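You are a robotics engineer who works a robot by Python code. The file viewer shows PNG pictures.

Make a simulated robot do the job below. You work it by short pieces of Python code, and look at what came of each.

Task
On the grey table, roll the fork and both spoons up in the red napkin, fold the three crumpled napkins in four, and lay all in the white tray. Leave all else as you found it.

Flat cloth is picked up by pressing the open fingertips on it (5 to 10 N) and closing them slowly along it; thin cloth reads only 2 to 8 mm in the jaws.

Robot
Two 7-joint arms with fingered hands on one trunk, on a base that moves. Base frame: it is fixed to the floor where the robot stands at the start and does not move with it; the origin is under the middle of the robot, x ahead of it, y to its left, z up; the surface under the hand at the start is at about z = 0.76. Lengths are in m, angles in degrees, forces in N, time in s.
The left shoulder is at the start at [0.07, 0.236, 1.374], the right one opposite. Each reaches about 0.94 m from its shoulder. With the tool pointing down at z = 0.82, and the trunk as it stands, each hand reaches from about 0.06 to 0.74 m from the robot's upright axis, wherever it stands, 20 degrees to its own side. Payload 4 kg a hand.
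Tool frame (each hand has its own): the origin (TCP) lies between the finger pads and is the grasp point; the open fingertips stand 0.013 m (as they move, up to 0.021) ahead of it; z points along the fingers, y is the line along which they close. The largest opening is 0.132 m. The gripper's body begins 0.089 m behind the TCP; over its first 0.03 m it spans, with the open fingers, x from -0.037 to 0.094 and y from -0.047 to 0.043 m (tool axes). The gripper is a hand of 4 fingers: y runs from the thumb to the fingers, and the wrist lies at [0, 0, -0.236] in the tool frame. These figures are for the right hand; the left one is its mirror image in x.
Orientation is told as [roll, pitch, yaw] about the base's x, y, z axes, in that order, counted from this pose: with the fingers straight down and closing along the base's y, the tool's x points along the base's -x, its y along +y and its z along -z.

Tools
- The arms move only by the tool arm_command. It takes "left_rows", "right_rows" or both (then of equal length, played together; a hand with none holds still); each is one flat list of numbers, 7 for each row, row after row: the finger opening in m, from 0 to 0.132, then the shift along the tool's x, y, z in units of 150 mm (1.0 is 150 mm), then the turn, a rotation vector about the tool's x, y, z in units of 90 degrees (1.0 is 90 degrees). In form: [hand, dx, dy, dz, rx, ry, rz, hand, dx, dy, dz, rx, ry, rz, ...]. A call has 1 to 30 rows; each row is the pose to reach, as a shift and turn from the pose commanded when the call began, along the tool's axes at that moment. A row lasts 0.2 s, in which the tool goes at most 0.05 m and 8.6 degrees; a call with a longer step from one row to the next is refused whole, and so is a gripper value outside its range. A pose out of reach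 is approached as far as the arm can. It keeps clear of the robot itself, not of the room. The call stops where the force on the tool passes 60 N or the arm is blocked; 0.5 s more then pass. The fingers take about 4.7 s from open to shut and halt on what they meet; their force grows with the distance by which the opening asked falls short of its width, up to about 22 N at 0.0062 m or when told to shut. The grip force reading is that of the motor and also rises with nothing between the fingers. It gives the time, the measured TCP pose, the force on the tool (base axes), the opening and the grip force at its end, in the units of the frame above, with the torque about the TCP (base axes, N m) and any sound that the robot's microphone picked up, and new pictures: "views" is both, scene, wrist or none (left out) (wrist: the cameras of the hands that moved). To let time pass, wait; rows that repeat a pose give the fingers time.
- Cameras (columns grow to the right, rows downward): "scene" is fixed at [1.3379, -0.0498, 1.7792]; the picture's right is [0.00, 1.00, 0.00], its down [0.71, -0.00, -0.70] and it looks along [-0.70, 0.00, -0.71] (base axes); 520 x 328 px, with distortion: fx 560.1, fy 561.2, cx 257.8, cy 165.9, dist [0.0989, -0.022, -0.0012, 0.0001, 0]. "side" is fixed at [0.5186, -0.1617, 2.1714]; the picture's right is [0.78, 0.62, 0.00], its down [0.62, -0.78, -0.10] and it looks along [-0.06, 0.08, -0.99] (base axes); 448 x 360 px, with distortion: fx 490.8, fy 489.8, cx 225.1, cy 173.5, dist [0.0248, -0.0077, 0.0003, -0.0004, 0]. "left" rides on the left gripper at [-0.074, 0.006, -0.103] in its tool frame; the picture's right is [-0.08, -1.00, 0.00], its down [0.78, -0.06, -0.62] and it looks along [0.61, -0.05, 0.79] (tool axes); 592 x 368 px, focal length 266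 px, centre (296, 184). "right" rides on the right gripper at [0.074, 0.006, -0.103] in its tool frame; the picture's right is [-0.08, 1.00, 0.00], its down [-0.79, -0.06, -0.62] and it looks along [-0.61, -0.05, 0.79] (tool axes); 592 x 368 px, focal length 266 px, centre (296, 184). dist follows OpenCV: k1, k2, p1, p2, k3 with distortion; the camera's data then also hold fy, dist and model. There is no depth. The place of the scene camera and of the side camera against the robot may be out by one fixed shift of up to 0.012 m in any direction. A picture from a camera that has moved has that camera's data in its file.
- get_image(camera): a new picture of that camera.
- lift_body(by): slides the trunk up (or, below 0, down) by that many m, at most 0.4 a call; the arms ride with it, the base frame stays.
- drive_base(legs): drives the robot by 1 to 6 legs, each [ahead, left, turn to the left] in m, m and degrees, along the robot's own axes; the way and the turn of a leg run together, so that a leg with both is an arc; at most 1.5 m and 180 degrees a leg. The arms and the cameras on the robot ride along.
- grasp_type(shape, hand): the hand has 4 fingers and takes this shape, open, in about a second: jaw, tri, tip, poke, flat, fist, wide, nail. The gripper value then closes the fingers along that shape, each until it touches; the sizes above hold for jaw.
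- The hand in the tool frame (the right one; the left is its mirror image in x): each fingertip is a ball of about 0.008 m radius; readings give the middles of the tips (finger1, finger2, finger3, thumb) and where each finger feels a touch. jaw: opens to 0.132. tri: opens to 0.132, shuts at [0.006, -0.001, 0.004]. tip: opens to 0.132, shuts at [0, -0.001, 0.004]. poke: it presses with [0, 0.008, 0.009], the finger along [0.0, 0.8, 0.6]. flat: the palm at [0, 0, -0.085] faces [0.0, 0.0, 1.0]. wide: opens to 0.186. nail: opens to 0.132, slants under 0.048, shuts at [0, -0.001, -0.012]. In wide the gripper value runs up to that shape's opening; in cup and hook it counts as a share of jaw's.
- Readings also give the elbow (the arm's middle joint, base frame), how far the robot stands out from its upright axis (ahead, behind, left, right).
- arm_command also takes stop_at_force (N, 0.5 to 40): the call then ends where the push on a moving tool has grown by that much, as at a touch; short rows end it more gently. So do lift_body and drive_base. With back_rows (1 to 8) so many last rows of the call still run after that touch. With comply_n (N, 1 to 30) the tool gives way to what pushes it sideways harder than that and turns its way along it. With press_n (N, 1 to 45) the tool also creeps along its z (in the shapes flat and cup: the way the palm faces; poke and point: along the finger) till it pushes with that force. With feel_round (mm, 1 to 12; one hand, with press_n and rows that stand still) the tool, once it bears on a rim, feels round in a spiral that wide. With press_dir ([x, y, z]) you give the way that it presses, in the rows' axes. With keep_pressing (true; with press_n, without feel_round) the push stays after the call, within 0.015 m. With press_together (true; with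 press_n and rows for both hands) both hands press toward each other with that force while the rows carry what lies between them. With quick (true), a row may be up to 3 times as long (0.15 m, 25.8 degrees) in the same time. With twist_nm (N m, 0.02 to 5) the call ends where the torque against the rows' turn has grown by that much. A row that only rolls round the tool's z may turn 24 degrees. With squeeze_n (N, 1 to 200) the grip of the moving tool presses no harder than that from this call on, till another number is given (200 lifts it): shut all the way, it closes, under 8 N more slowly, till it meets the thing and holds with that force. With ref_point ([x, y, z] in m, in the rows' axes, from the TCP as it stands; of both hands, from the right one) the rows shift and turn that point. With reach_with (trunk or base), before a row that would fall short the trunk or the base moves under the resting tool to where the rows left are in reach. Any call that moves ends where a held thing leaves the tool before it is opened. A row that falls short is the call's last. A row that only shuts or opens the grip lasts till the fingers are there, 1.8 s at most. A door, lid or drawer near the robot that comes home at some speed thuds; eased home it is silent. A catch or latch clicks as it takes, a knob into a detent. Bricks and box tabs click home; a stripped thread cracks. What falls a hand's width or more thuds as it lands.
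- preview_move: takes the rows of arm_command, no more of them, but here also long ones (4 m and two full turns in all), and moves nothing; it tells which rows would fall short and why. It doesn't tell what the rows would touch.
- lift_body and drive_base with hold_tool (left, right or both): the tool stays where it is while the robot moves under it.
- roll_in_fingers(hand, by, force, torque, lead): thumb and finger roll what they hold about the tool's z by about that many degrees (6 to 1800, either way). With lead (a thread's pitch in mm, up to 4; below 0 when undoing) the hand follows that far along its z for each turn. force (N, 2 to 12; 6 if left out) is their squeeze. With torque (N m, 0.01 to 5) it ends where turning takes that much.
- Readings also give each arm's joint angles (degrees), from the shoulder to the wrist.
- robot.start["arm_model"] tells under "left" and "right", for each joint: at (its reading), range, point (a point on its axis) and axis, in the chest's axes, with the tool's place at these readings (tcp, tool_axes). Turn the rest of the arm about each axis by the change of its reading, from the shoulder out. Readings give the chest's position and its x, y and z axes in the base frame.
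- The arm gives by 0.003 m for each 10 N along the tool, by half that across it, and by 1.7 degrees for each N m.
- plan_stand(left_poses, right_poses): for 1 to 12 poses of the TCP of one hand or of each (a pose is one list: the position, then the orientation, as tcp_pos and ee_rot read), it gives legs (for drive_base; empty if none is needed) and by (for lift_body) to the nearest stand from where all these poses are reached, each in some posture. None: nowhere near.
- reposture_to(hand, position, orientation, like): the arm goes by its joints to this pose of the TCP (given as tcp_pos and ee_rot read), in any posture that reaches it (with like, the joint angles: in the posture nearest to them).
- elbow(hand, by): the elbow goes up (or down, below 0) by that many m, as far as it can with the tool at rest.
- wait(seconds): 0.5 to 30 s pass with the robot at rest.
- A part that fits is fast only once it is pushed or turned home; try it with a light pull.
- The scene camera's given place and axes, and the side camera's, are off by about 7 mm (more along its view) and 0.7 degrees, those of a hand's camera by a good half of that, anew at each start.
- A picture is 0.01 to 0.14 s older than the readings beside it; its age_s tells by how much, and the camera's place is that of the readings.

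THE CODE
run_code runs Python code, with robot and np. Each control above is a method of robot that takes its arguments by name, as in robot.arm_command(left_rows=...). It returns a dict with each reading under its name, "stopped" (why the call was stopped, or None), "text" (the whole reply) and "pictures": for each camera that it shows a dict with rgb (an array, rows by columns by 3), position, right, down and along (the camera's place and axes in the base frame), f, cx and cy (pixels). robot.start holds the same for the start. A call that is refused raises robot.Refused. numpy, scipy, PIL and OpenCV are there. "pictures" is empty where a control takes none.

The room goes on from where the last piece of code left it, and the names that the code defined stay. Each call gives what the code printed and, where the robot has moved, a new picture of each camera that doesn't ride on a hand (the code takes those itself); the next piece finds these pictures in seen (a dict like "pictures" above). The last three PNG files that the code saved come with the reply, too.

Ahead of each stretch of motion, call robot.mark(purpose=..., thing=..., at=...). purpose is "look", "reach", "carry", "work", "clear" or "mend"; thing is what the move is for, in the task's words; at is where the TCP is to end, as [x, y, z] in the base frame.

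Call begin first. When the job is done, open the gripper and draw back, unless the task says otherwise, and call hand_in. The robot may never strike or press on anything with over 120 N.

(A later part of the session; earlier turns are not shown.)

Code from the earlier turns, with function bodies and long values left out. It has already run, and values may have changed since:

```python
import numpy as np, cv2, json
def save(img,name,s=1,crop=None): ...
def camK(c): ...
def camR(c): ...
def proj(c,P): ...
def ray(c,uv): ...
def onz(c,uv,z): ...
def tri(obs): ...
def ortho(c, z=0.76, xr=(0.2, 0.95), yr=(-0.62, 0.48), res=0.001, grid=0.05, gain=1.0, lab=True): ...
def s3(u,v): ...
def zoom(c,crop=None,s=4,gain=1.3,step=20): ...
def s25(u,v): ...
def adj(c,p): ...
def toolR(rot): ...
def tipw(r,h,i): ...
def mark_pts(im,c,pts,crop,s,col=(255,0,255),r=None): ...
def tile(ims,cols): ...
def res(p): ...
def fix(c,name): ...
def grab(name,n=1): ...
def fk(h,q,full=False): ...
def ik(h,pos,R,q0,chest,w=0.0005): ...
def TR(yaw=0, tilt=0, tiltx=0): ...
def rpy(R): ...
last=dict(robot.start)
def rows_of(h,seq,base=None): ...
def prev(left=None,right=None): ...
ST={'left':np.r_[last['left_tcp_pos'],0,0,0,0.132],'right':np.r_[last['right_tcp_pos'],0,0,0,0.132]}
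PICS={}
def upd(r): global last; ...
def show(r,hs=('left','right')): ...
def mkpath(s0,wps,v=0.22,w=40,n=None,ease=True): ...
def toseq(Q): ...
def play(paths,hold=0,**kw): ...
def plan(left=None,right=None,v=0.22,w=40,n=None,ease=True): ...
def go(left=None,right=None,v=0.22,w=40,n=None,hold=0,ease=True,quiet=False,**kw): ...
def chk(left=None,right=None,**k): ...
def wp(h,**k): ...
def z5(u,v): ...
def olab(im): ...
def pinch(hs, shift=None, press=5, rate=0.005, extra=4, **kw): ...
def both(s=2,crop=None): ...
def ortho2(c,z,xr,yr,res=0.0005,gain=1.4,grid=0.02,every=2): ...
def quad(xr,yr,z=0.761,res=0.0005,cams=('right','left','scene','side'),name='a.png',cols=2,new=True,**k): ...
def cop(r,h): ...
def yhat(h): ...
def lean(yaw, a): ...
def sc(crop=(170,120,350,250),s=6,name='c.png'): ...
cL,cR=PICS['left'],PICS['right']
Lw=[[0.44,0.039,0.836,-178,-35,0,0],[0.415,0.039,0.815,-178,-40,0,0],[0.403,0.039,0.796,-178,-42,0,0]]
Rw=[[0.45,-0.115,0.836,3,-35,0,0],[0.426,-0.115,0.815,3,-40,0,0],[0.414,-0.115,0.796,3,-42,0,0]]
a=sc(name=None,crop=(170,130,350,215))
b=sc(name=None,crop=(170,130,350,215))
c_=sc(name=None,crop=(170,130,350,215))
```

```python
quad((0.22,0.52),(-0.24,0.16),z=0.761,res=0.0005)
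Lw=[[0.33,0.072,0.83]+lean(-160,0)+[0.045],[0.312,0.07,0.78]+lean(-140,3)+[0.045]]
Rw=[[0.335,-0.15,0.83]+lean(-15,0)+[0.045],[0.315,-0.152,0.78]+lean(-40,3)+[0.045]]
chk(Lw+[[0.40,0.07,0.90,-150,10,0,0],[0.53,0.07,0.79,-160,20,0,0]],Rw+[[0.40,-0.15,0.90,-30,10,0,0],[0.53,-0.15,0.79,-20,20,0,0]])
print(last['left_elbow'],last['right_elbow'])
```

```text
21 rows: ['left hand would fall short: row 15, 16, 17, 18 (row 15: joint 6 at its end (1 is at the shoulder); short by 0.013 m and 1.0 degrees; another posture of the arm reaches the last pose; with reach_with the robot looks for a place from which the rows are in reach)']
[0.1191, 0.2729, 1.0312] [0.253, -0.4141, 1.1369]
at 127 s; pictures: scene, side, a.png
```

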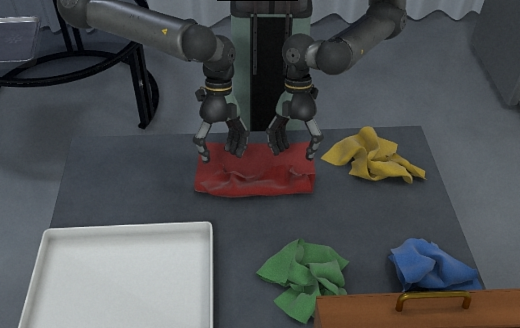

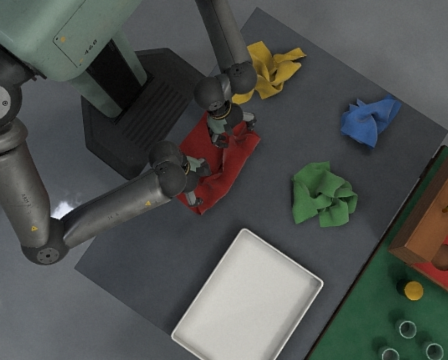

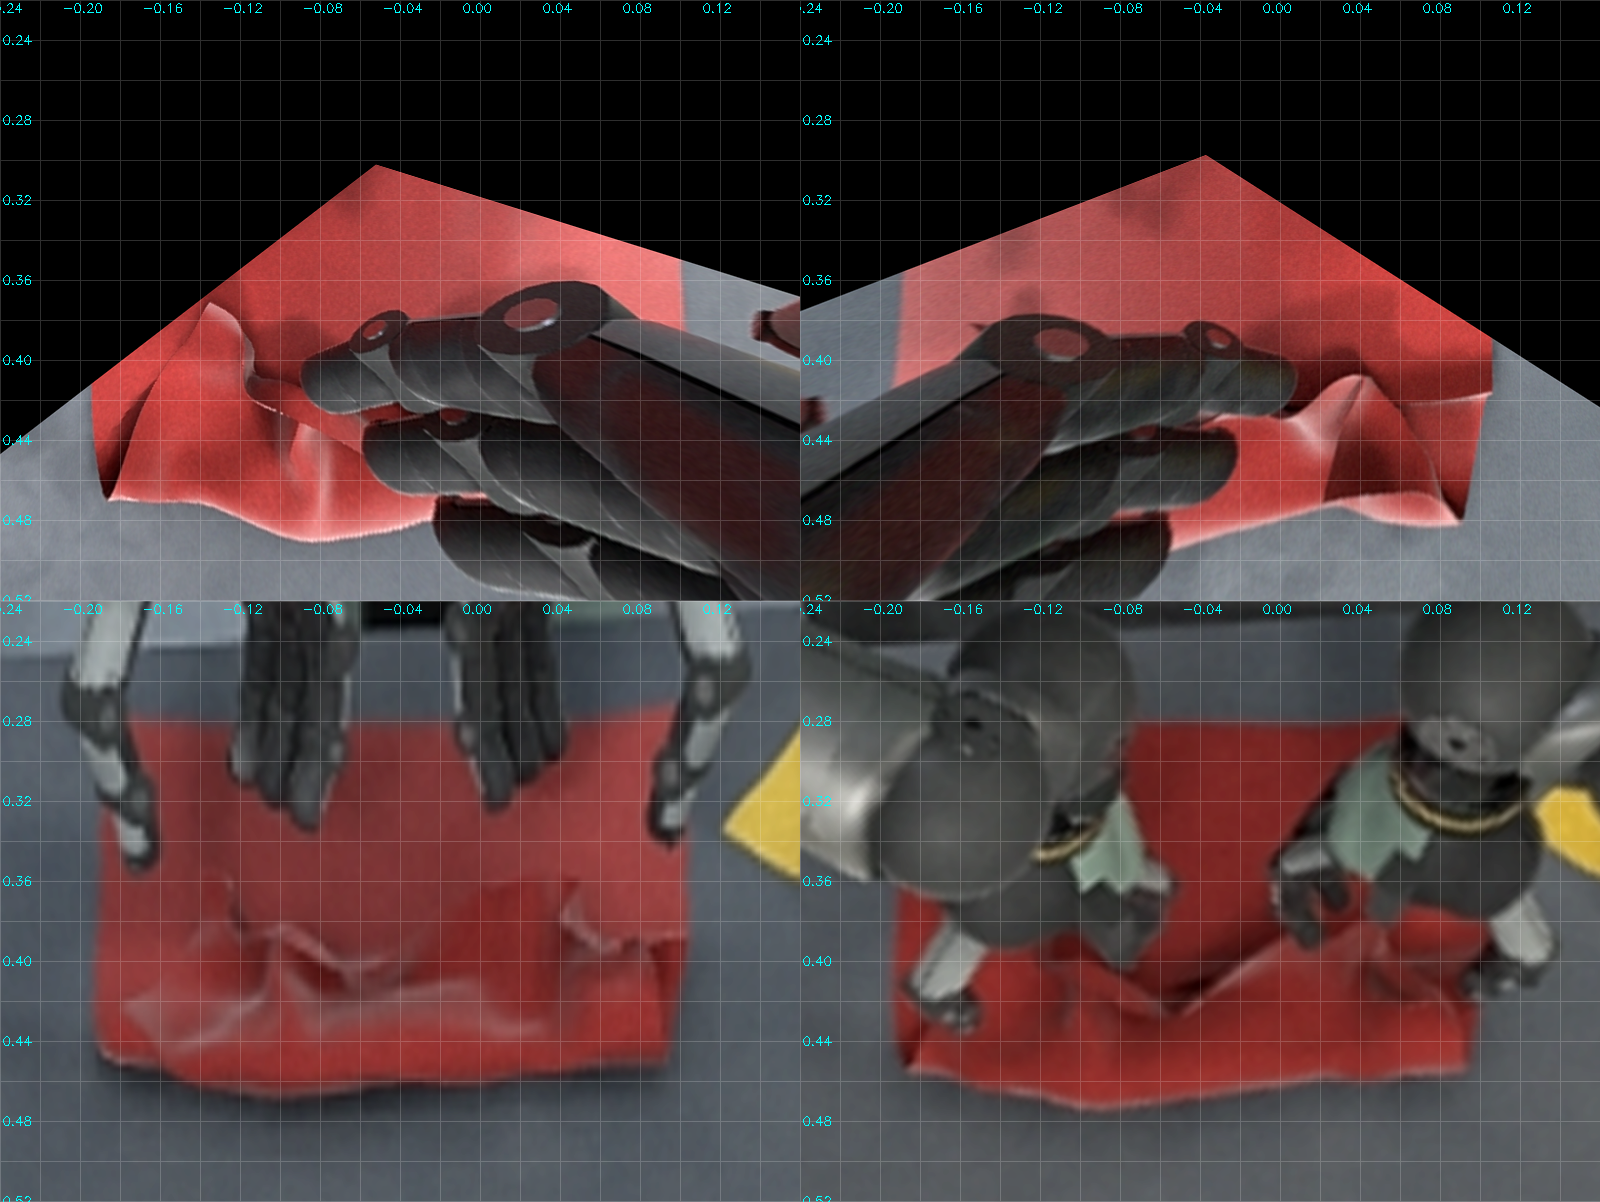

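```python
def repo(h,s,like):
    ch=np.array(last['chest position']); R=TR(*s[3:6])
    q,e1,e2=ik(h,np.array(s[:3]),R,np.array(like,float),ch); print('ik',q.round(),round(e1,4),round(e2,1),(fk(h,q,True)[2][3]+ch).round(2))
    r=upd(robot.reposture_to(hand=h,position=[float(x) for x in s[:3]],orientation=[float(x) for x in rpy(R)],like=[float(x) for x in q]))
    g=ST[h][6]; ST[h]=np.array(list(s[:6])+[g],float); show(r,[h]); return r
robot.mark(purpose='reach',thing='red napkin, near corners',at=[0.307,0.066,0.777])
r=repo('left',[0.32,0.07,0.84,-145,0,0],[55,45,-105,120,-60,-45,95])
Lw=[[0.307,0.066,0.795]+lean(-140,3)+[0.045]]
Rw=[[0.33,-0.148,0.835]+lean(-25,1)+[0.045],[0.315,-0.151,0.795]+lean(-40,3)+[0.045]]
chk(Lw+[[0.40,0.07,0.90,-150,10,0,0],[0.53,0.07,0.79,-160,20,0,0]],Rw+[[0.40,-0.15,0.90,-30,10,0,0],[0.53,-0.15,0.79,-20,20,0,0]])
r=go(left=Lw,right=Rw,v=0.12,views='wrist')
both()
```

```text
ik [  60.   24. -101.  111.  -79.  -34.  122.] 0.0 0.0 [0.35 0.35 1.21]
t 131.0 stopped: None
  left [0.3199, 0.0702, 0.8405] [-0.2, 0.0, -144.8] F [-0.2, -0.4, -0.1] w 0.0594 gf 0.0 q [63.3, 22.8, -104.7, 112.4, -76.0, -32.3, 124.0]
20 rows: ['every row is in reach']
t 133.9 stopped: None
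  left [0.3071, 0.0659, 0.795] [3.3, 0.0, -140.3] F [-0.5, -0.1, 0.0] w 0.0458 gf 0.0 q [59.1, 24.1, -109.2, 109.5, -64.6, -38.9, 120.5]
  right [0.315, -0.1513, 0.795] [2.8, 0.0, -40.3] F [-0.3, 0.1, 0.3] w 0.0461 gf 0.1 q [51.8, 40.9, -99.4, 113.7, -63.8, -40.7, 105.0]
   {"left joints allow a turn about the tool's z of": [310.0, -60.0], "right joints allow a turn about the tool's z of": [70.0, -290.0]}
at 134 s; pictures: scene, side, a.png
```

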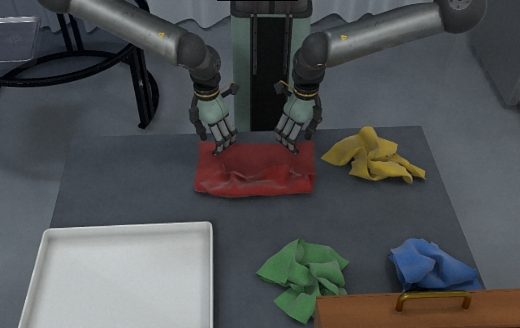

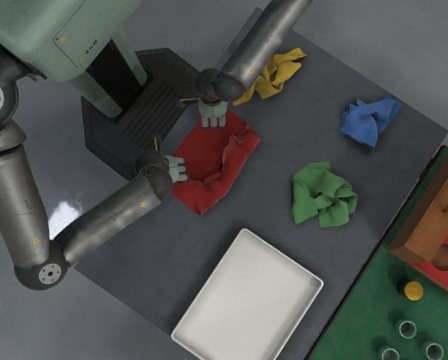

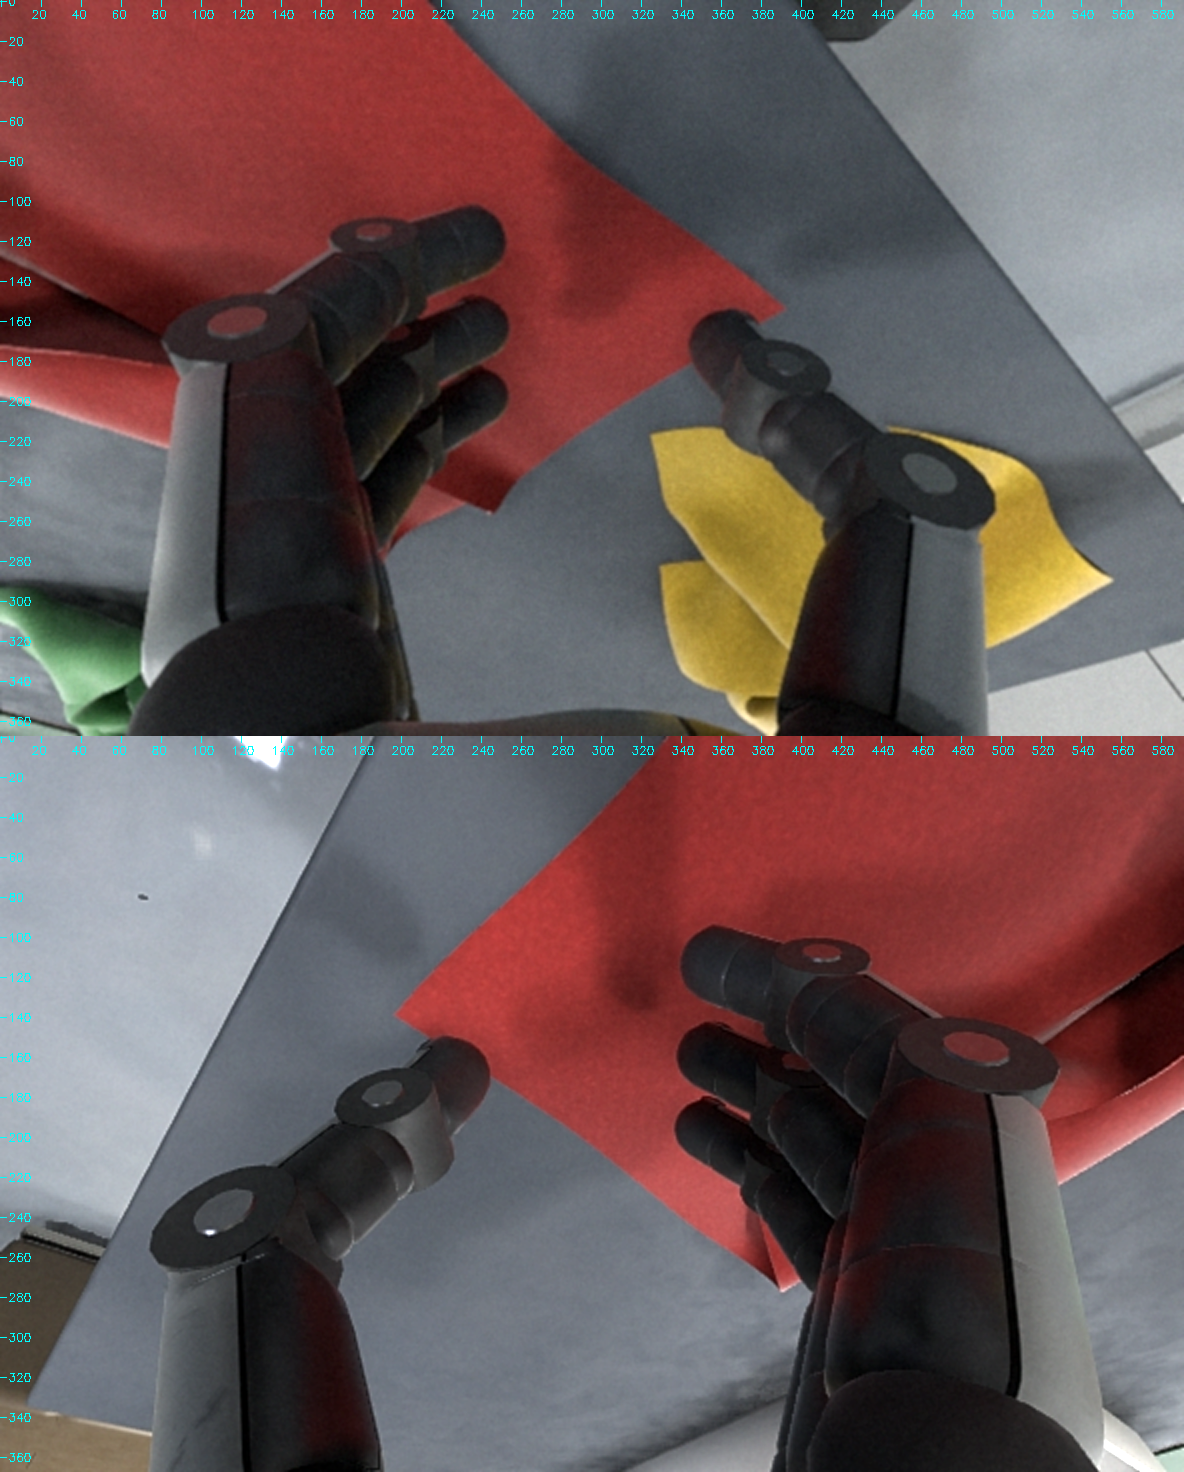

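```python
cNL=onz(PICS['left'],[(392,154.5)],0.761)[0]; cNR=onz(PICS['right'],[(197,139.5)],0.761)[0]; print(cNL,cNR)
def thumb_at(h,p,g=None):
    s=ST[h].copy(); g=s[6] if g is None else g
    t=TR(*s[3:6])@np.array([0,-(g/2+0.010),0.004]); s[:2]=np.array(p[:2])-t[:2]; return s
sL=thumb_at('left',cNL+[0.012,-0.012,0]); sR=thumb_at('right',cNR+[0.012,0.012,0]); sL[2]=0.780; sR[2]=0.778; print(sL,sR)
r=go(left=[sL],right=[sR],v=0.05,quiet=True)
r=go(left=[wp('left')],right=[wp('right')],n=4,press_n=7); print(cop(r,'left'),cop(r,'right'))
robot.mark(purpose='work',thing='red napkin, pinch the near corners',at=[0.32,0.05,0.775])
r=pinch(['left','right'],{h:yhat(h)[:2]*0.019 for h in('left','right')},press=7,rate=0.004,extra=4,views='wrist')
both()
```

```text
[0.27486709 0.11067872 0.761     ] [ 0.27511598 -0.18914905  0.761     ]
[ 3.07611254e-01  7.39907939e-02  7.80000000e-01 -1.40000000e+02
 -1.92836283e+00 -2.29813333e+00  4.50000000e-02] [  0.30786015  -0.15246112   0.778      -40.          -1.92836283
   2.29813333   0.045     ]
t 136.1 stopped: None
  left [0.3076, 0.0742, 0.7765] [2.3, -0.1, -140.2] F [0.2, 1.0, 7.8] w 0.0464 gf 0.0 q [57.6, 24.5, -109.9, 106.2, -62.0, -38.5, 116.6]
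  right [0.3081, -0.1525, 0.7743] [2.9, -0.3, -39.5] F [-0.1, -1.0, 8.5] w 0.0462 gf 0.1 q [49.5, 40.7, -100.5, 111.1, -59.3, -42.3, 100.1]
   {'left_mean force': [-0.02, 0.48, 4.93], 'right_mean force': [0.04, -0.63, 4.48], 'right_touch': [None, None, None, [0.0018, -0.0354, 0.0129]], "left joints allow a turn about the tool's z of": [310.0, -70.0], "right joints allow a turn about the tool's z of": [80.0, -290.0]}
[ 0.007 -0.037] [-0.003 -0.029]
t 139.8 stopped: None
  left [0.3196, 0.059, 0.7762] [3.1, 0.0, -139.9] F [-1.3, 0.8, 5.4] w 0.0 gf 12.3 q [57.6, 22.7, -108.8, 104.1, -62.0, -37.9, 116.4]
  right [0.3205, -0.1373, 0.7751] [3.4, 0.1, -40.5] F [-1.2, -0.5, 5.0] w 0.0 gf 12.1 q [49.7, 38.4, -99.1, 109.2, -60.5, -41.3, 101.6]
   {'left_mean force': [-1.17, 0.74, 6.46], 'right_mean force': [-0.81, -1.02, 8.51], "left joints allow a turn about the tool's z of": [310.0, -70.0], "right joints allow a turn about the tool's z of": [80.0, -290.0]}
at 140 s; pictures: scene, side, a.png
```

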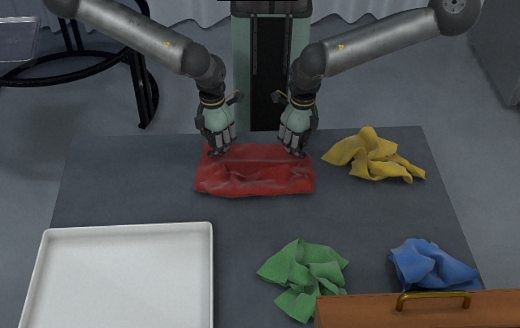

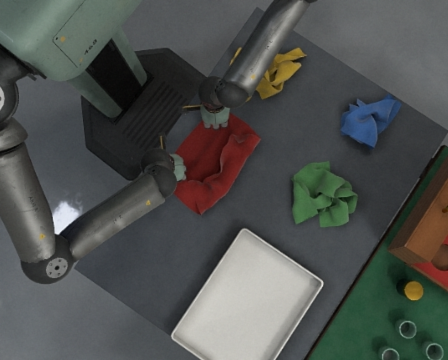

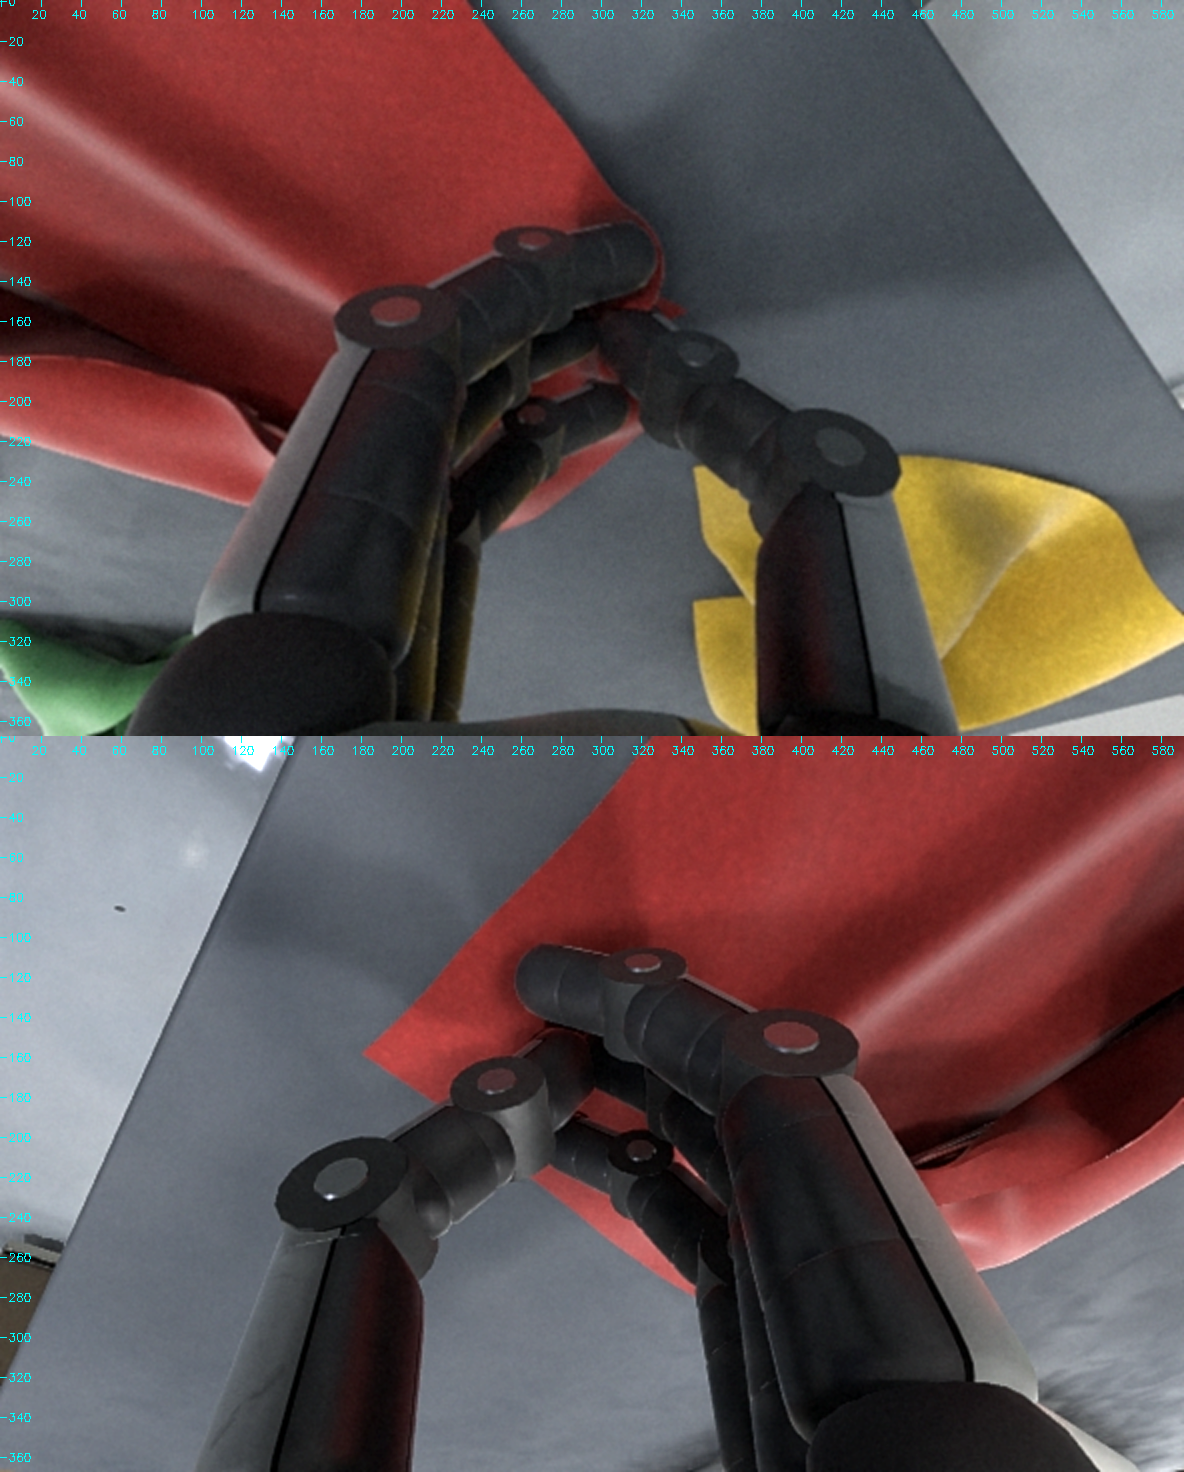

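```python
print(onz(PICS['right'],[(181,158)],0.761),r['left_fingertips'])
robot.mark(purpose='mend',thing='red napkin, near right corner',at=[0.32,-0.145,0.775])
Rw=[wp('right',z=0.795,g=0.045),[0.318,-0.147,0.80,30,0,0,0.045],[0.318,-0.147,0.795,85,0,0,0.045]]
chk(None,Rw)
r=go(left=[wp('left',z=0.795)],right=Rw,v=0.06,views='wrist')
both()
```

```text
[[ 0.27825113 -0.17655804  0.761     ]] [[-0.0232, -0.003, 0.002], [-0.0003, 0.0081, 0.0055], [0.0222, -0.0024, 0.0028], [-0.0006, -0.0093, 0.0034]]
19 rows: ['every row is in reach']
t 144.5 stopped: None
  left [0.3195, 0.0597, 0.7932] [3.2, 0.0, -139.8] F [-0.2, -0.3, 0.1] w 0.0 gf 11.5 q [58.8, 23.2, -107.7, 107.0, -65.2, -37.8, 119.5]
  right [0.3178, -0.1476, 0.7932] [0.1, 0.0, 85.0] F [-0.2, 0.3, 0.5] w 0.0448 gf 0.1 q [65.8, 33.4, -116.7, 112.2, -58.5, -33.3, -10.9]
   {"left joints allow a turn about the tool's z of": [310.0, -60.0], "right joints allow a turn about the tool's z of": [190.0, -170.0]}
at 144 s; pictures: scene, side, a.png
```

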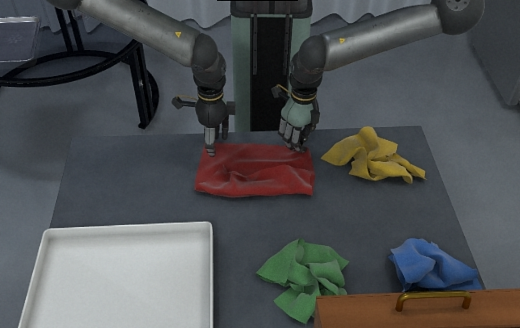

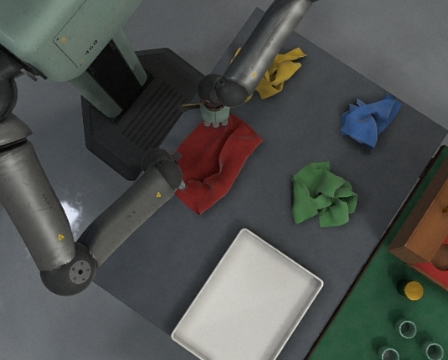

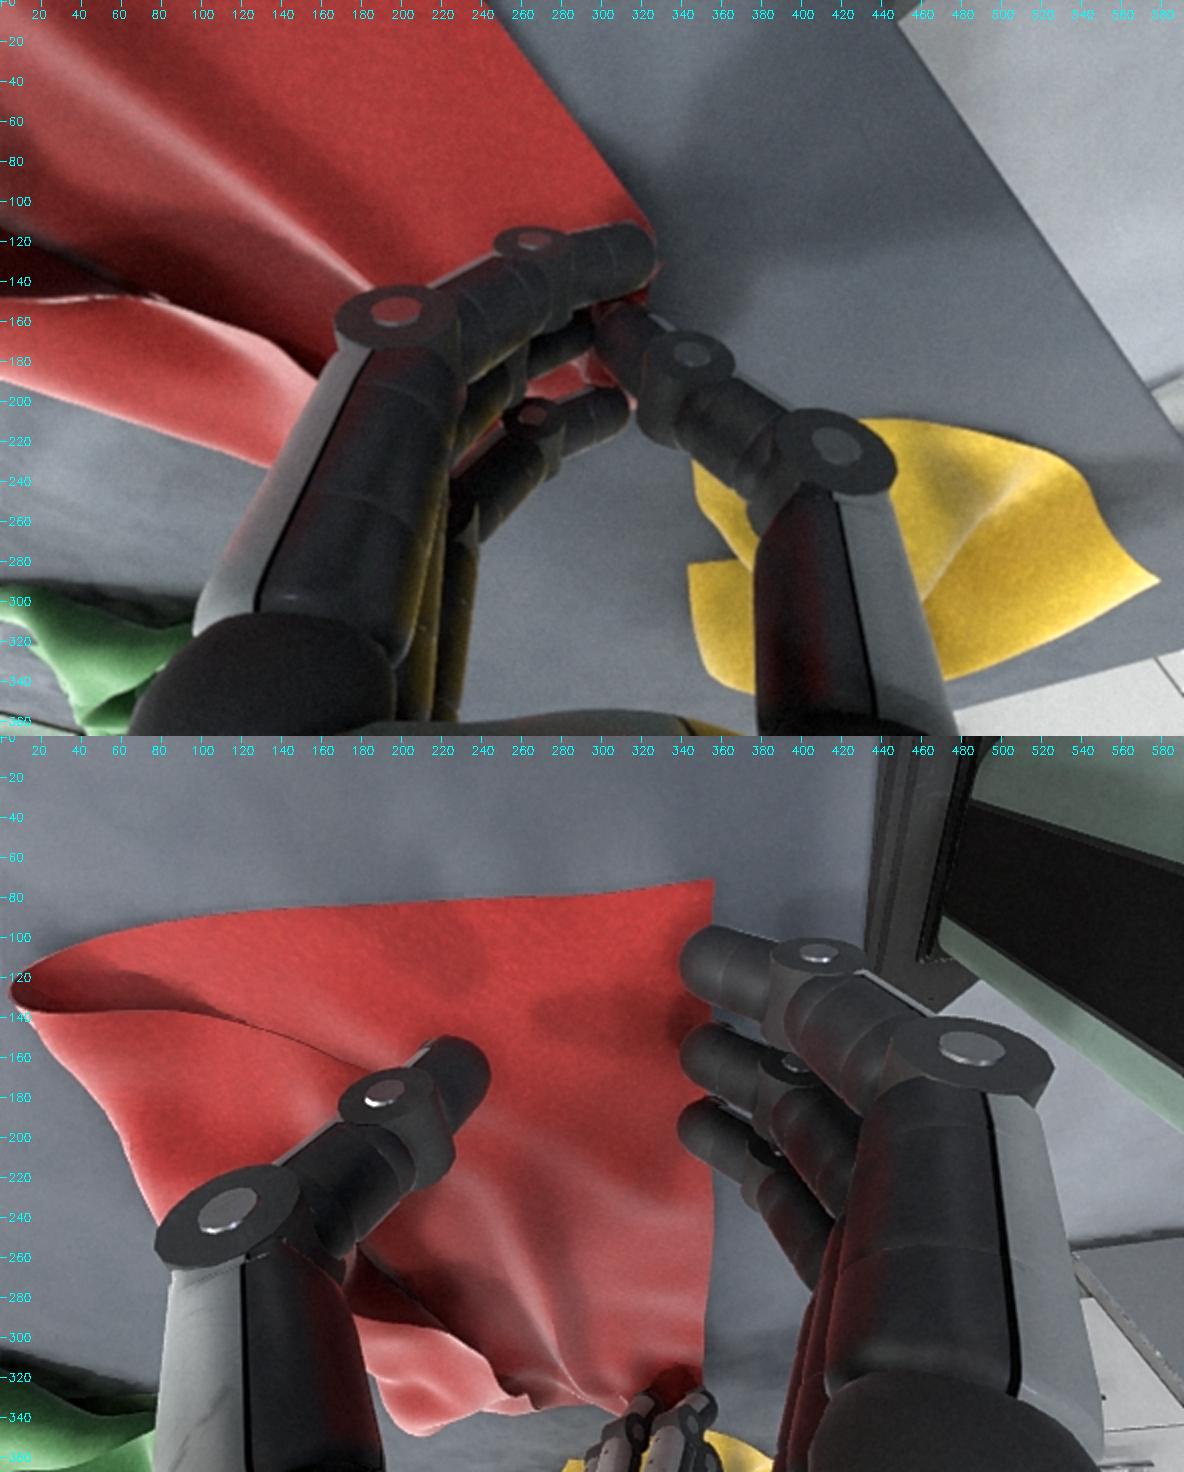

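```python
e=onz(PICS['right'],[(356,72),(356,145),(356,230),(290,79)],0.761); print(e.round(4))
def fingers_at(h,p,g=None):
    s=ST[h].copy(); g=s[6] if g is None else g
    t=TR(*s[3:6])@np.array([0,(g/2+0.008),0.005]); s[:2]=np.array(p[:2])-t[:2]; return s
s=fingers_at('right',[e[1,0]+0.010,e[0,1]+0.036]); s[2]=0.778; print(s)
r=go(right=[s],v=0.05,quiet=True)
r=go(right=[wp('right')],n=4,press_n=6,views='wrist'); print(cop(r,'right')); a=zoom(PICS['right'],s=2)
r=pinch(['right'],{'right':-yhat('right')[:2]*0.017},press=6,rate=0.004,extra=4,views='wrist')
save(np.vstack([a,zoom(PICS['right'],s=2)]),'a.png')
```

```text
[[ 0.2825 -0.1799  0.761 ]
 [ 0.2836 -0.1392  0.761 ]
 [ 0.2857 -0.0663  0.761 ]
 [ 0.3147 -0.182   0.761 ]]
[ 3.24006199e-01 -1.46592008e-01  7.78000000e-01  8.50000000e+01
  0.00000000e+00  0.00000000e+00  4.50000000e-02]
t 146.8 stopped: None
  right [0.3237, -0.147, 0.7736] [0.2, 0.0, 84.9] F [-0.1, -0.6, 8.0] w 0.0448 gf 0.0 q [64.0, 32.6, -116.9, 107.9, -55.7, -32.7, -14.5]
   {'left_mean force': [-0.27, -0.33, 0.19], 'right_mean force': [0.06, -0.12, 2.31], "right joints allow a turn about the tool's z of": [200.0, -170.0]}
[-0.002  0.033]
t 147.9 stopped: stopped in row 3 (right hand): the held thing left the tool; the commanded pose is now the measured one
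  right [0.3257, -0.1468, 0.7739] [0.3, -0.1, 85.5] F [-0.3, 0.4, 1.2] w 0.0318 gf 11.8 q [64.1, 32.6, -116.9, 107.8, -55.6, -32.4, -15.2]
   {"right joints allow a turn about the tool's z of": [200.0, -170.0], 'stopped in row 3 (right hand)': 'the held thing left the tool; the commanded pose is now the measured one'}
at 148 s; pictures: scene, side, a.png
```

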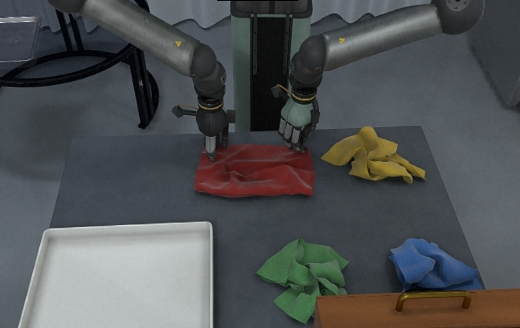

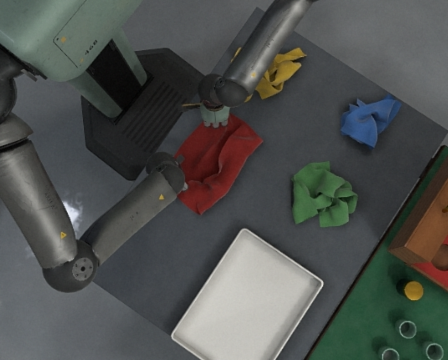

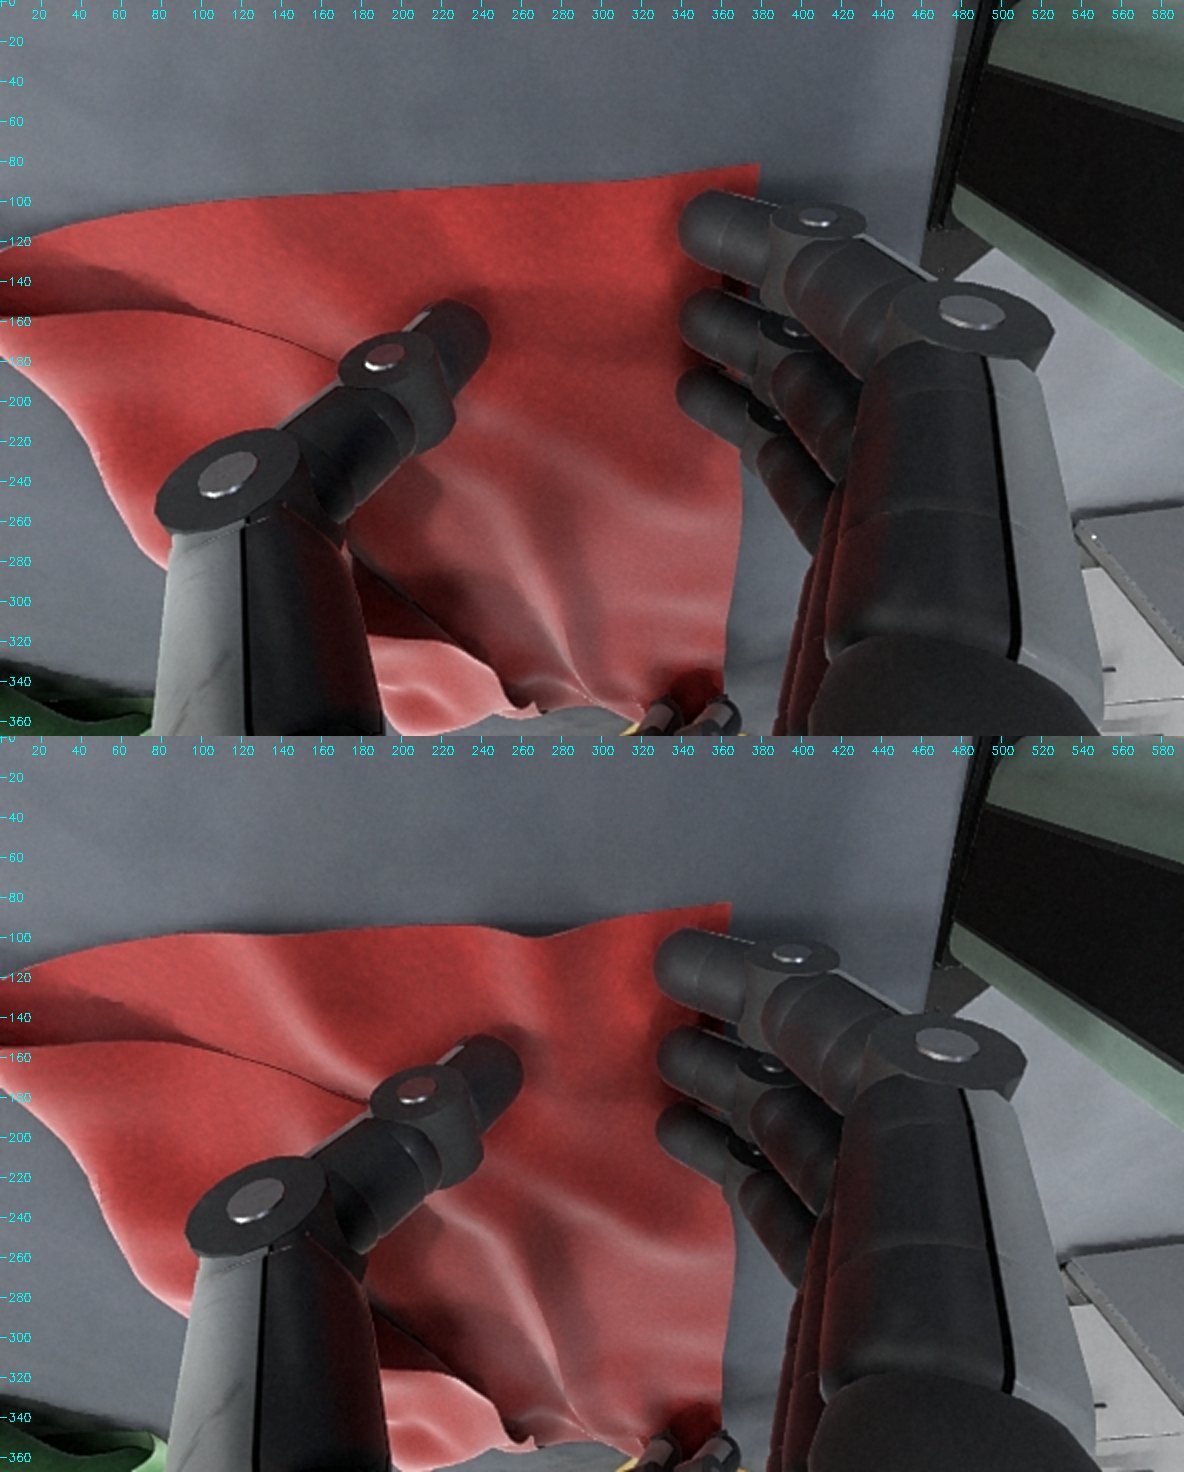

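```python
ST['right'][6]=0.031; ST['right'][3:6]=lean(85,1.2)
r=pinch(['right'],{'right':-yhat('right')[:2]*0.012},press=6,rate=0.004,extra=4,views='wrist')
save(zoom(PICS['right'],s=2),'a.png'); print(r['right_fingertips'])
```

```text
t 150.8 stopped: None
  right [0.3372, -0.1471, 0.7732] [1.1, -0.1, 85.1] F [-1.0, -0.4, 6.3] w 0.0048 gf 12.0 q [64.6, 32.3, -116.1, 105.7, -56.0, -29.9, -16.1]
   {'left_mean force': [-0.37, -0.36, 0.07], 'right_mean force': [-1.18, -0.23, 7.13], "right joints allow a turn about the tool's z of": [200.0, -170.0]}
[[0.023, 0.0049, 0.0031], [-0.0005, 0.0117, 0.0053], [-0.0232, 0.0047, 0.0038], [0.0001, -0.0053, -0.0007]]
at 151 s; pictures: scene, side, a.png
```

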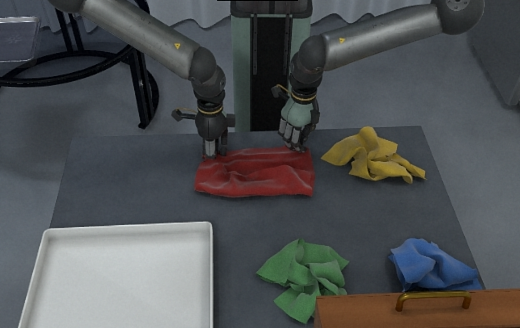

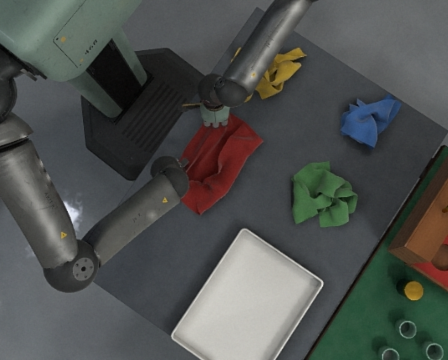

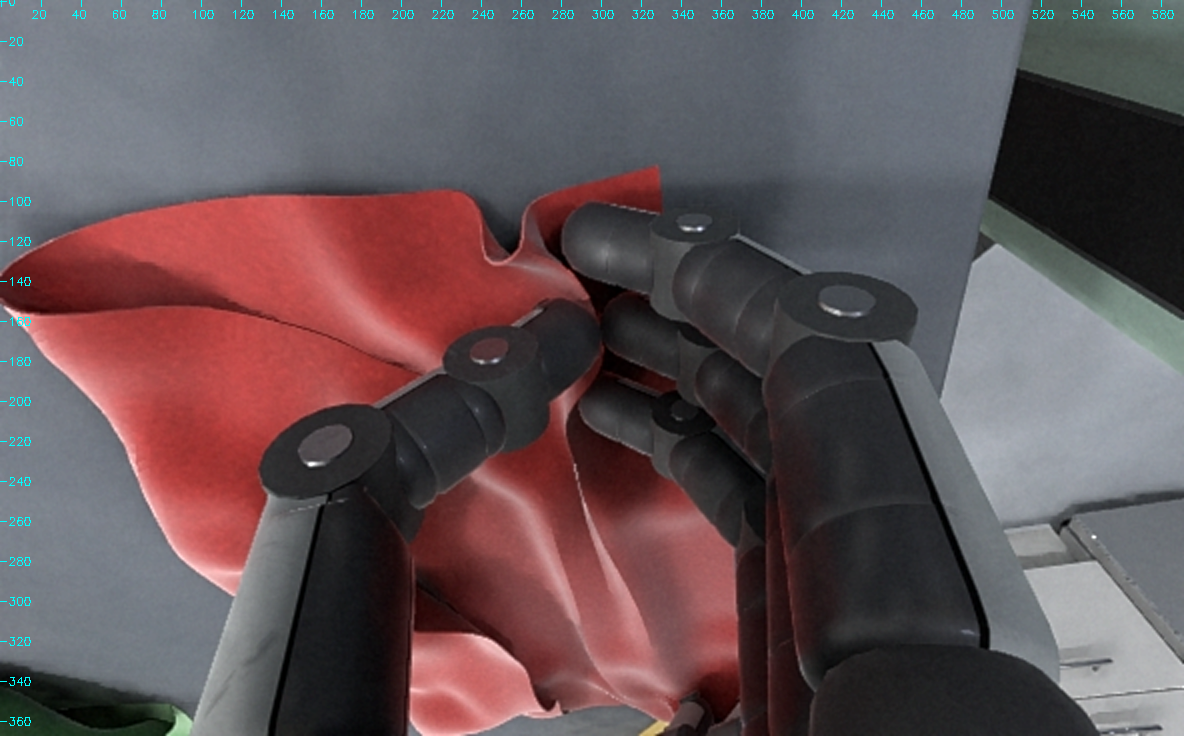

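```python
robot.mark(purpose='work',thing='red napkin, wind the free end over the bundle',at=[0.515,-0.147,0.80])
Lw=[[0.335,0.07,0.845,-142,0,0,0],[0.375,0.076,0.885,-146,4,0,0],[0.43,0.078,0.895,-150,8,0,0]]
Rw=[[0.355,-0.147,0.82,86,0,0,0],[0.39,-0.147,0.85,87,4,0,0],[0.435,-0.147,0.86,88,8,0,0]]
chk(Lw+[[0.505,0.078,0.87,-155,15,0,0],[0.55,0.078,0.80,-160,20,0,0]],Rw+[[0.485,-0.147,0.84,88,15,0,0],[0.515,-0.147,0.80,88,20,0,0]])
r=go(left=Lw,right=Rw,v=0.08,w=20,views='wrist')
both(); sc((170,100,350,230))
```

```text
10 rows: ['left hand would fall short: row 10 (row 10: joint 3 at its end (1 is at the shoulder); short by 0.011 m and 1.0 degrees; another posture of the arm reaches the last pose; with reach_with the robot looks for a place from which the rows are in reach)']
t 154.1 stopped: None
  left [0.4308, 0.077, 0.8956] [-4.0, -7.3, -149.6] F [-0.5, -3.3, -0.7] w 0.0 gf 12.1 q [81.5, 20.6, -109.3, 97.3, -70.5, -2.8, 106.4]
  right [0.4356, -0.1467, 0.8584] [7.8, 0.2, 87.8] F [-0.3, 3.3, 0.2] w 0.0018 gf 11.5 q [76.2, 29.9, -108.4, 96.2, -69.0, -7.6, -22.0]
   {"left joints allow a turn about the tool's z of": [290.0, -70.0], "right joints allow a turn about the tool's z of": [200.0, -160.0]}
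at 154 s; pictures: scene, side, a.png, c.png
```

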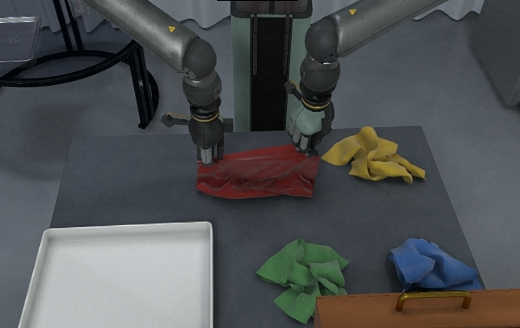

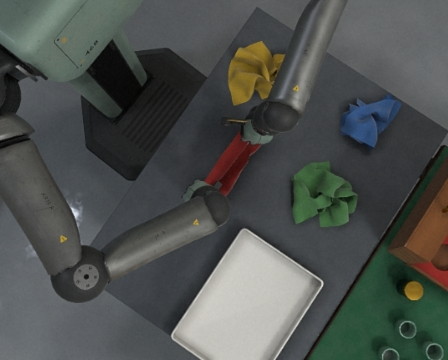

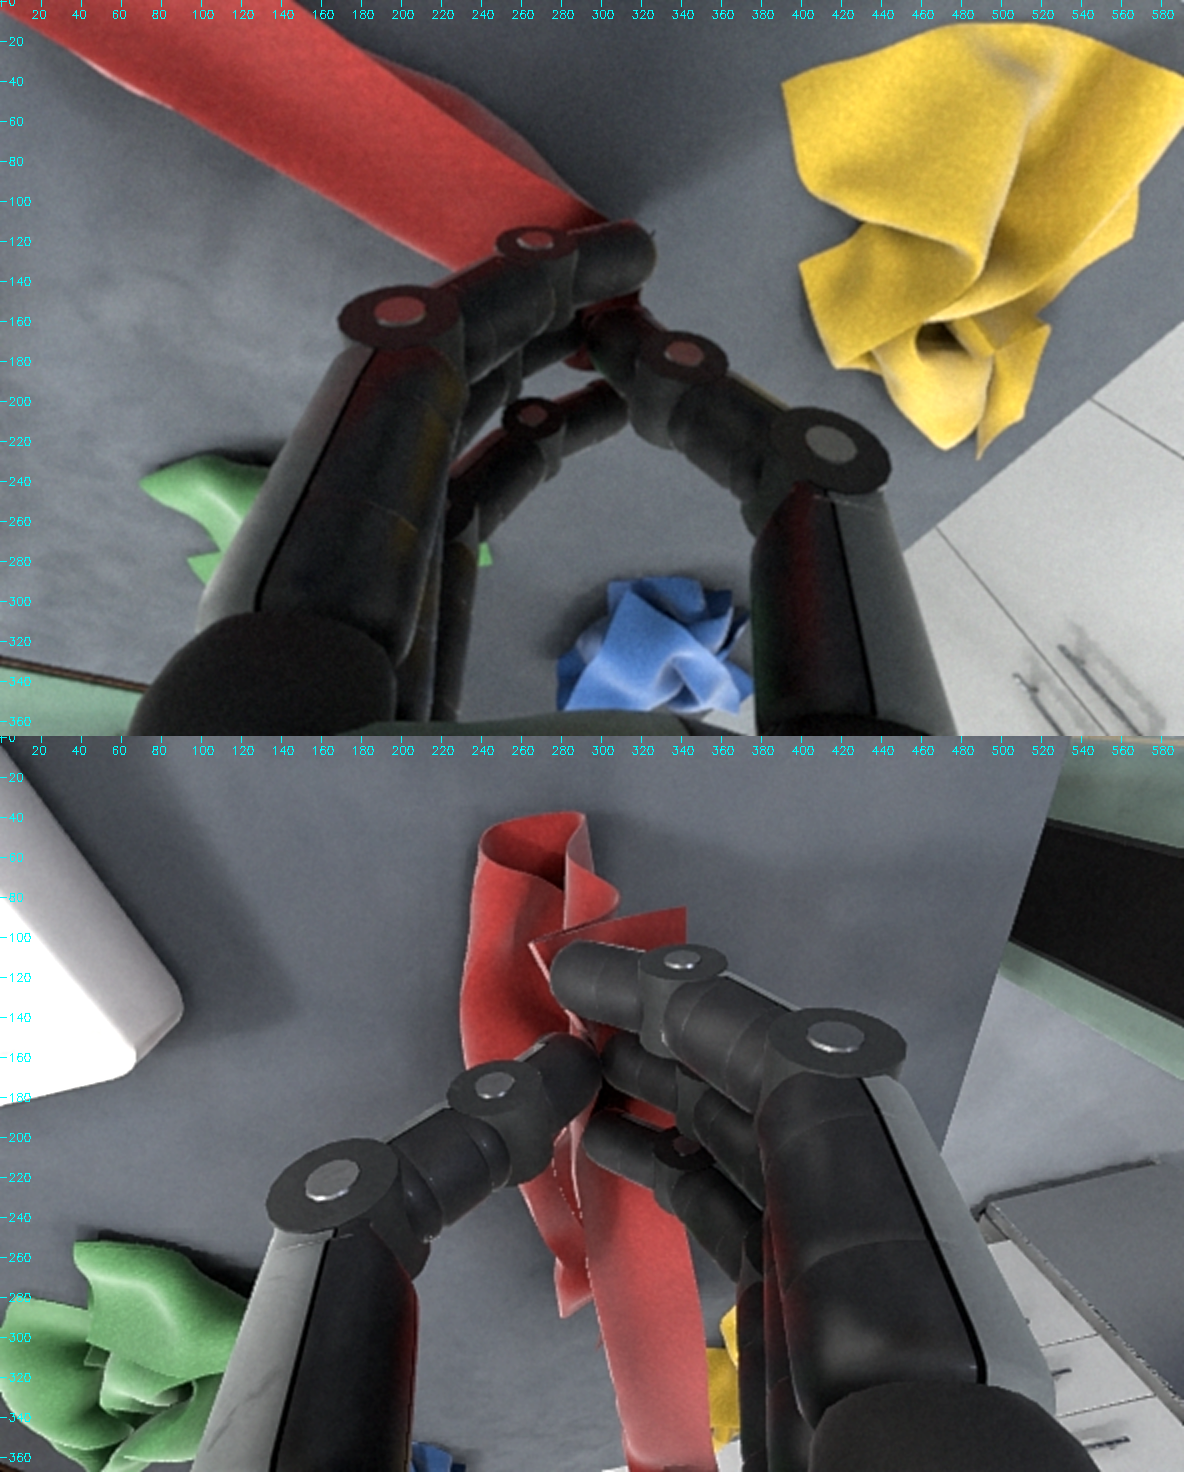

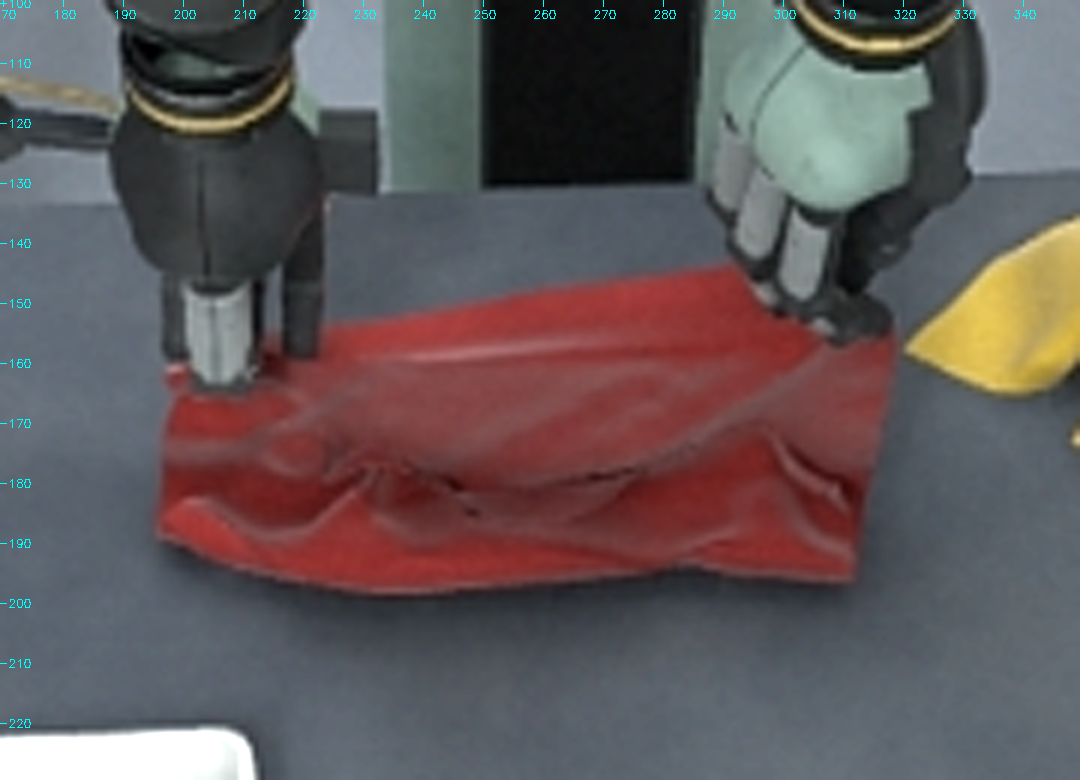

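```python
Lw=[[0.475,0.070,0.88,-152,8,0,0],[0.52,0.069,0.845,-153,8,0,0],[0.548,0.069,0.795,-154,8,0,0]]
Rw=[[0.47,-0.146,0.85,88,13,0,0],[0.50,-0.146,0.826,88,17,0,0],[0.516,-0.146,0.797,88,20,0,0]]
chk(Lw,Rw)
r=go(left=Lw,right=Rw,v=0.06,w=20,views='wrist')
both(); sc((170,130,350,260))
```

```text
6 rows: ['every row is in reach']
t 158.7 stopped: None
  left [0.548, 0.0697, 0.7942] [-3.8, -6.8, -154.1] F [-0.6, -1.5, 0.4] w 0.0 gf 11.8 q [73.0, 2.0, -118.4, 49.4, -62.0, 10.4, 78.1]
  right [0.5152, -0.1473, 0.7962] [20.0, 0.9, 88.4] F [1.0, 1.9, -0.1] w 0.001 gf 11.6 q [70.7, 5.9, -117.0, 41.3, -72.1, 20.0, -49.7]
   {"left joints allow a turn about the tool's z of": [270.0, -120.0], "right joints allow a turn about the tool's z of": [240.0, -140.0]}
at 159 s; pictures: scene, side, a.png, c.png
```

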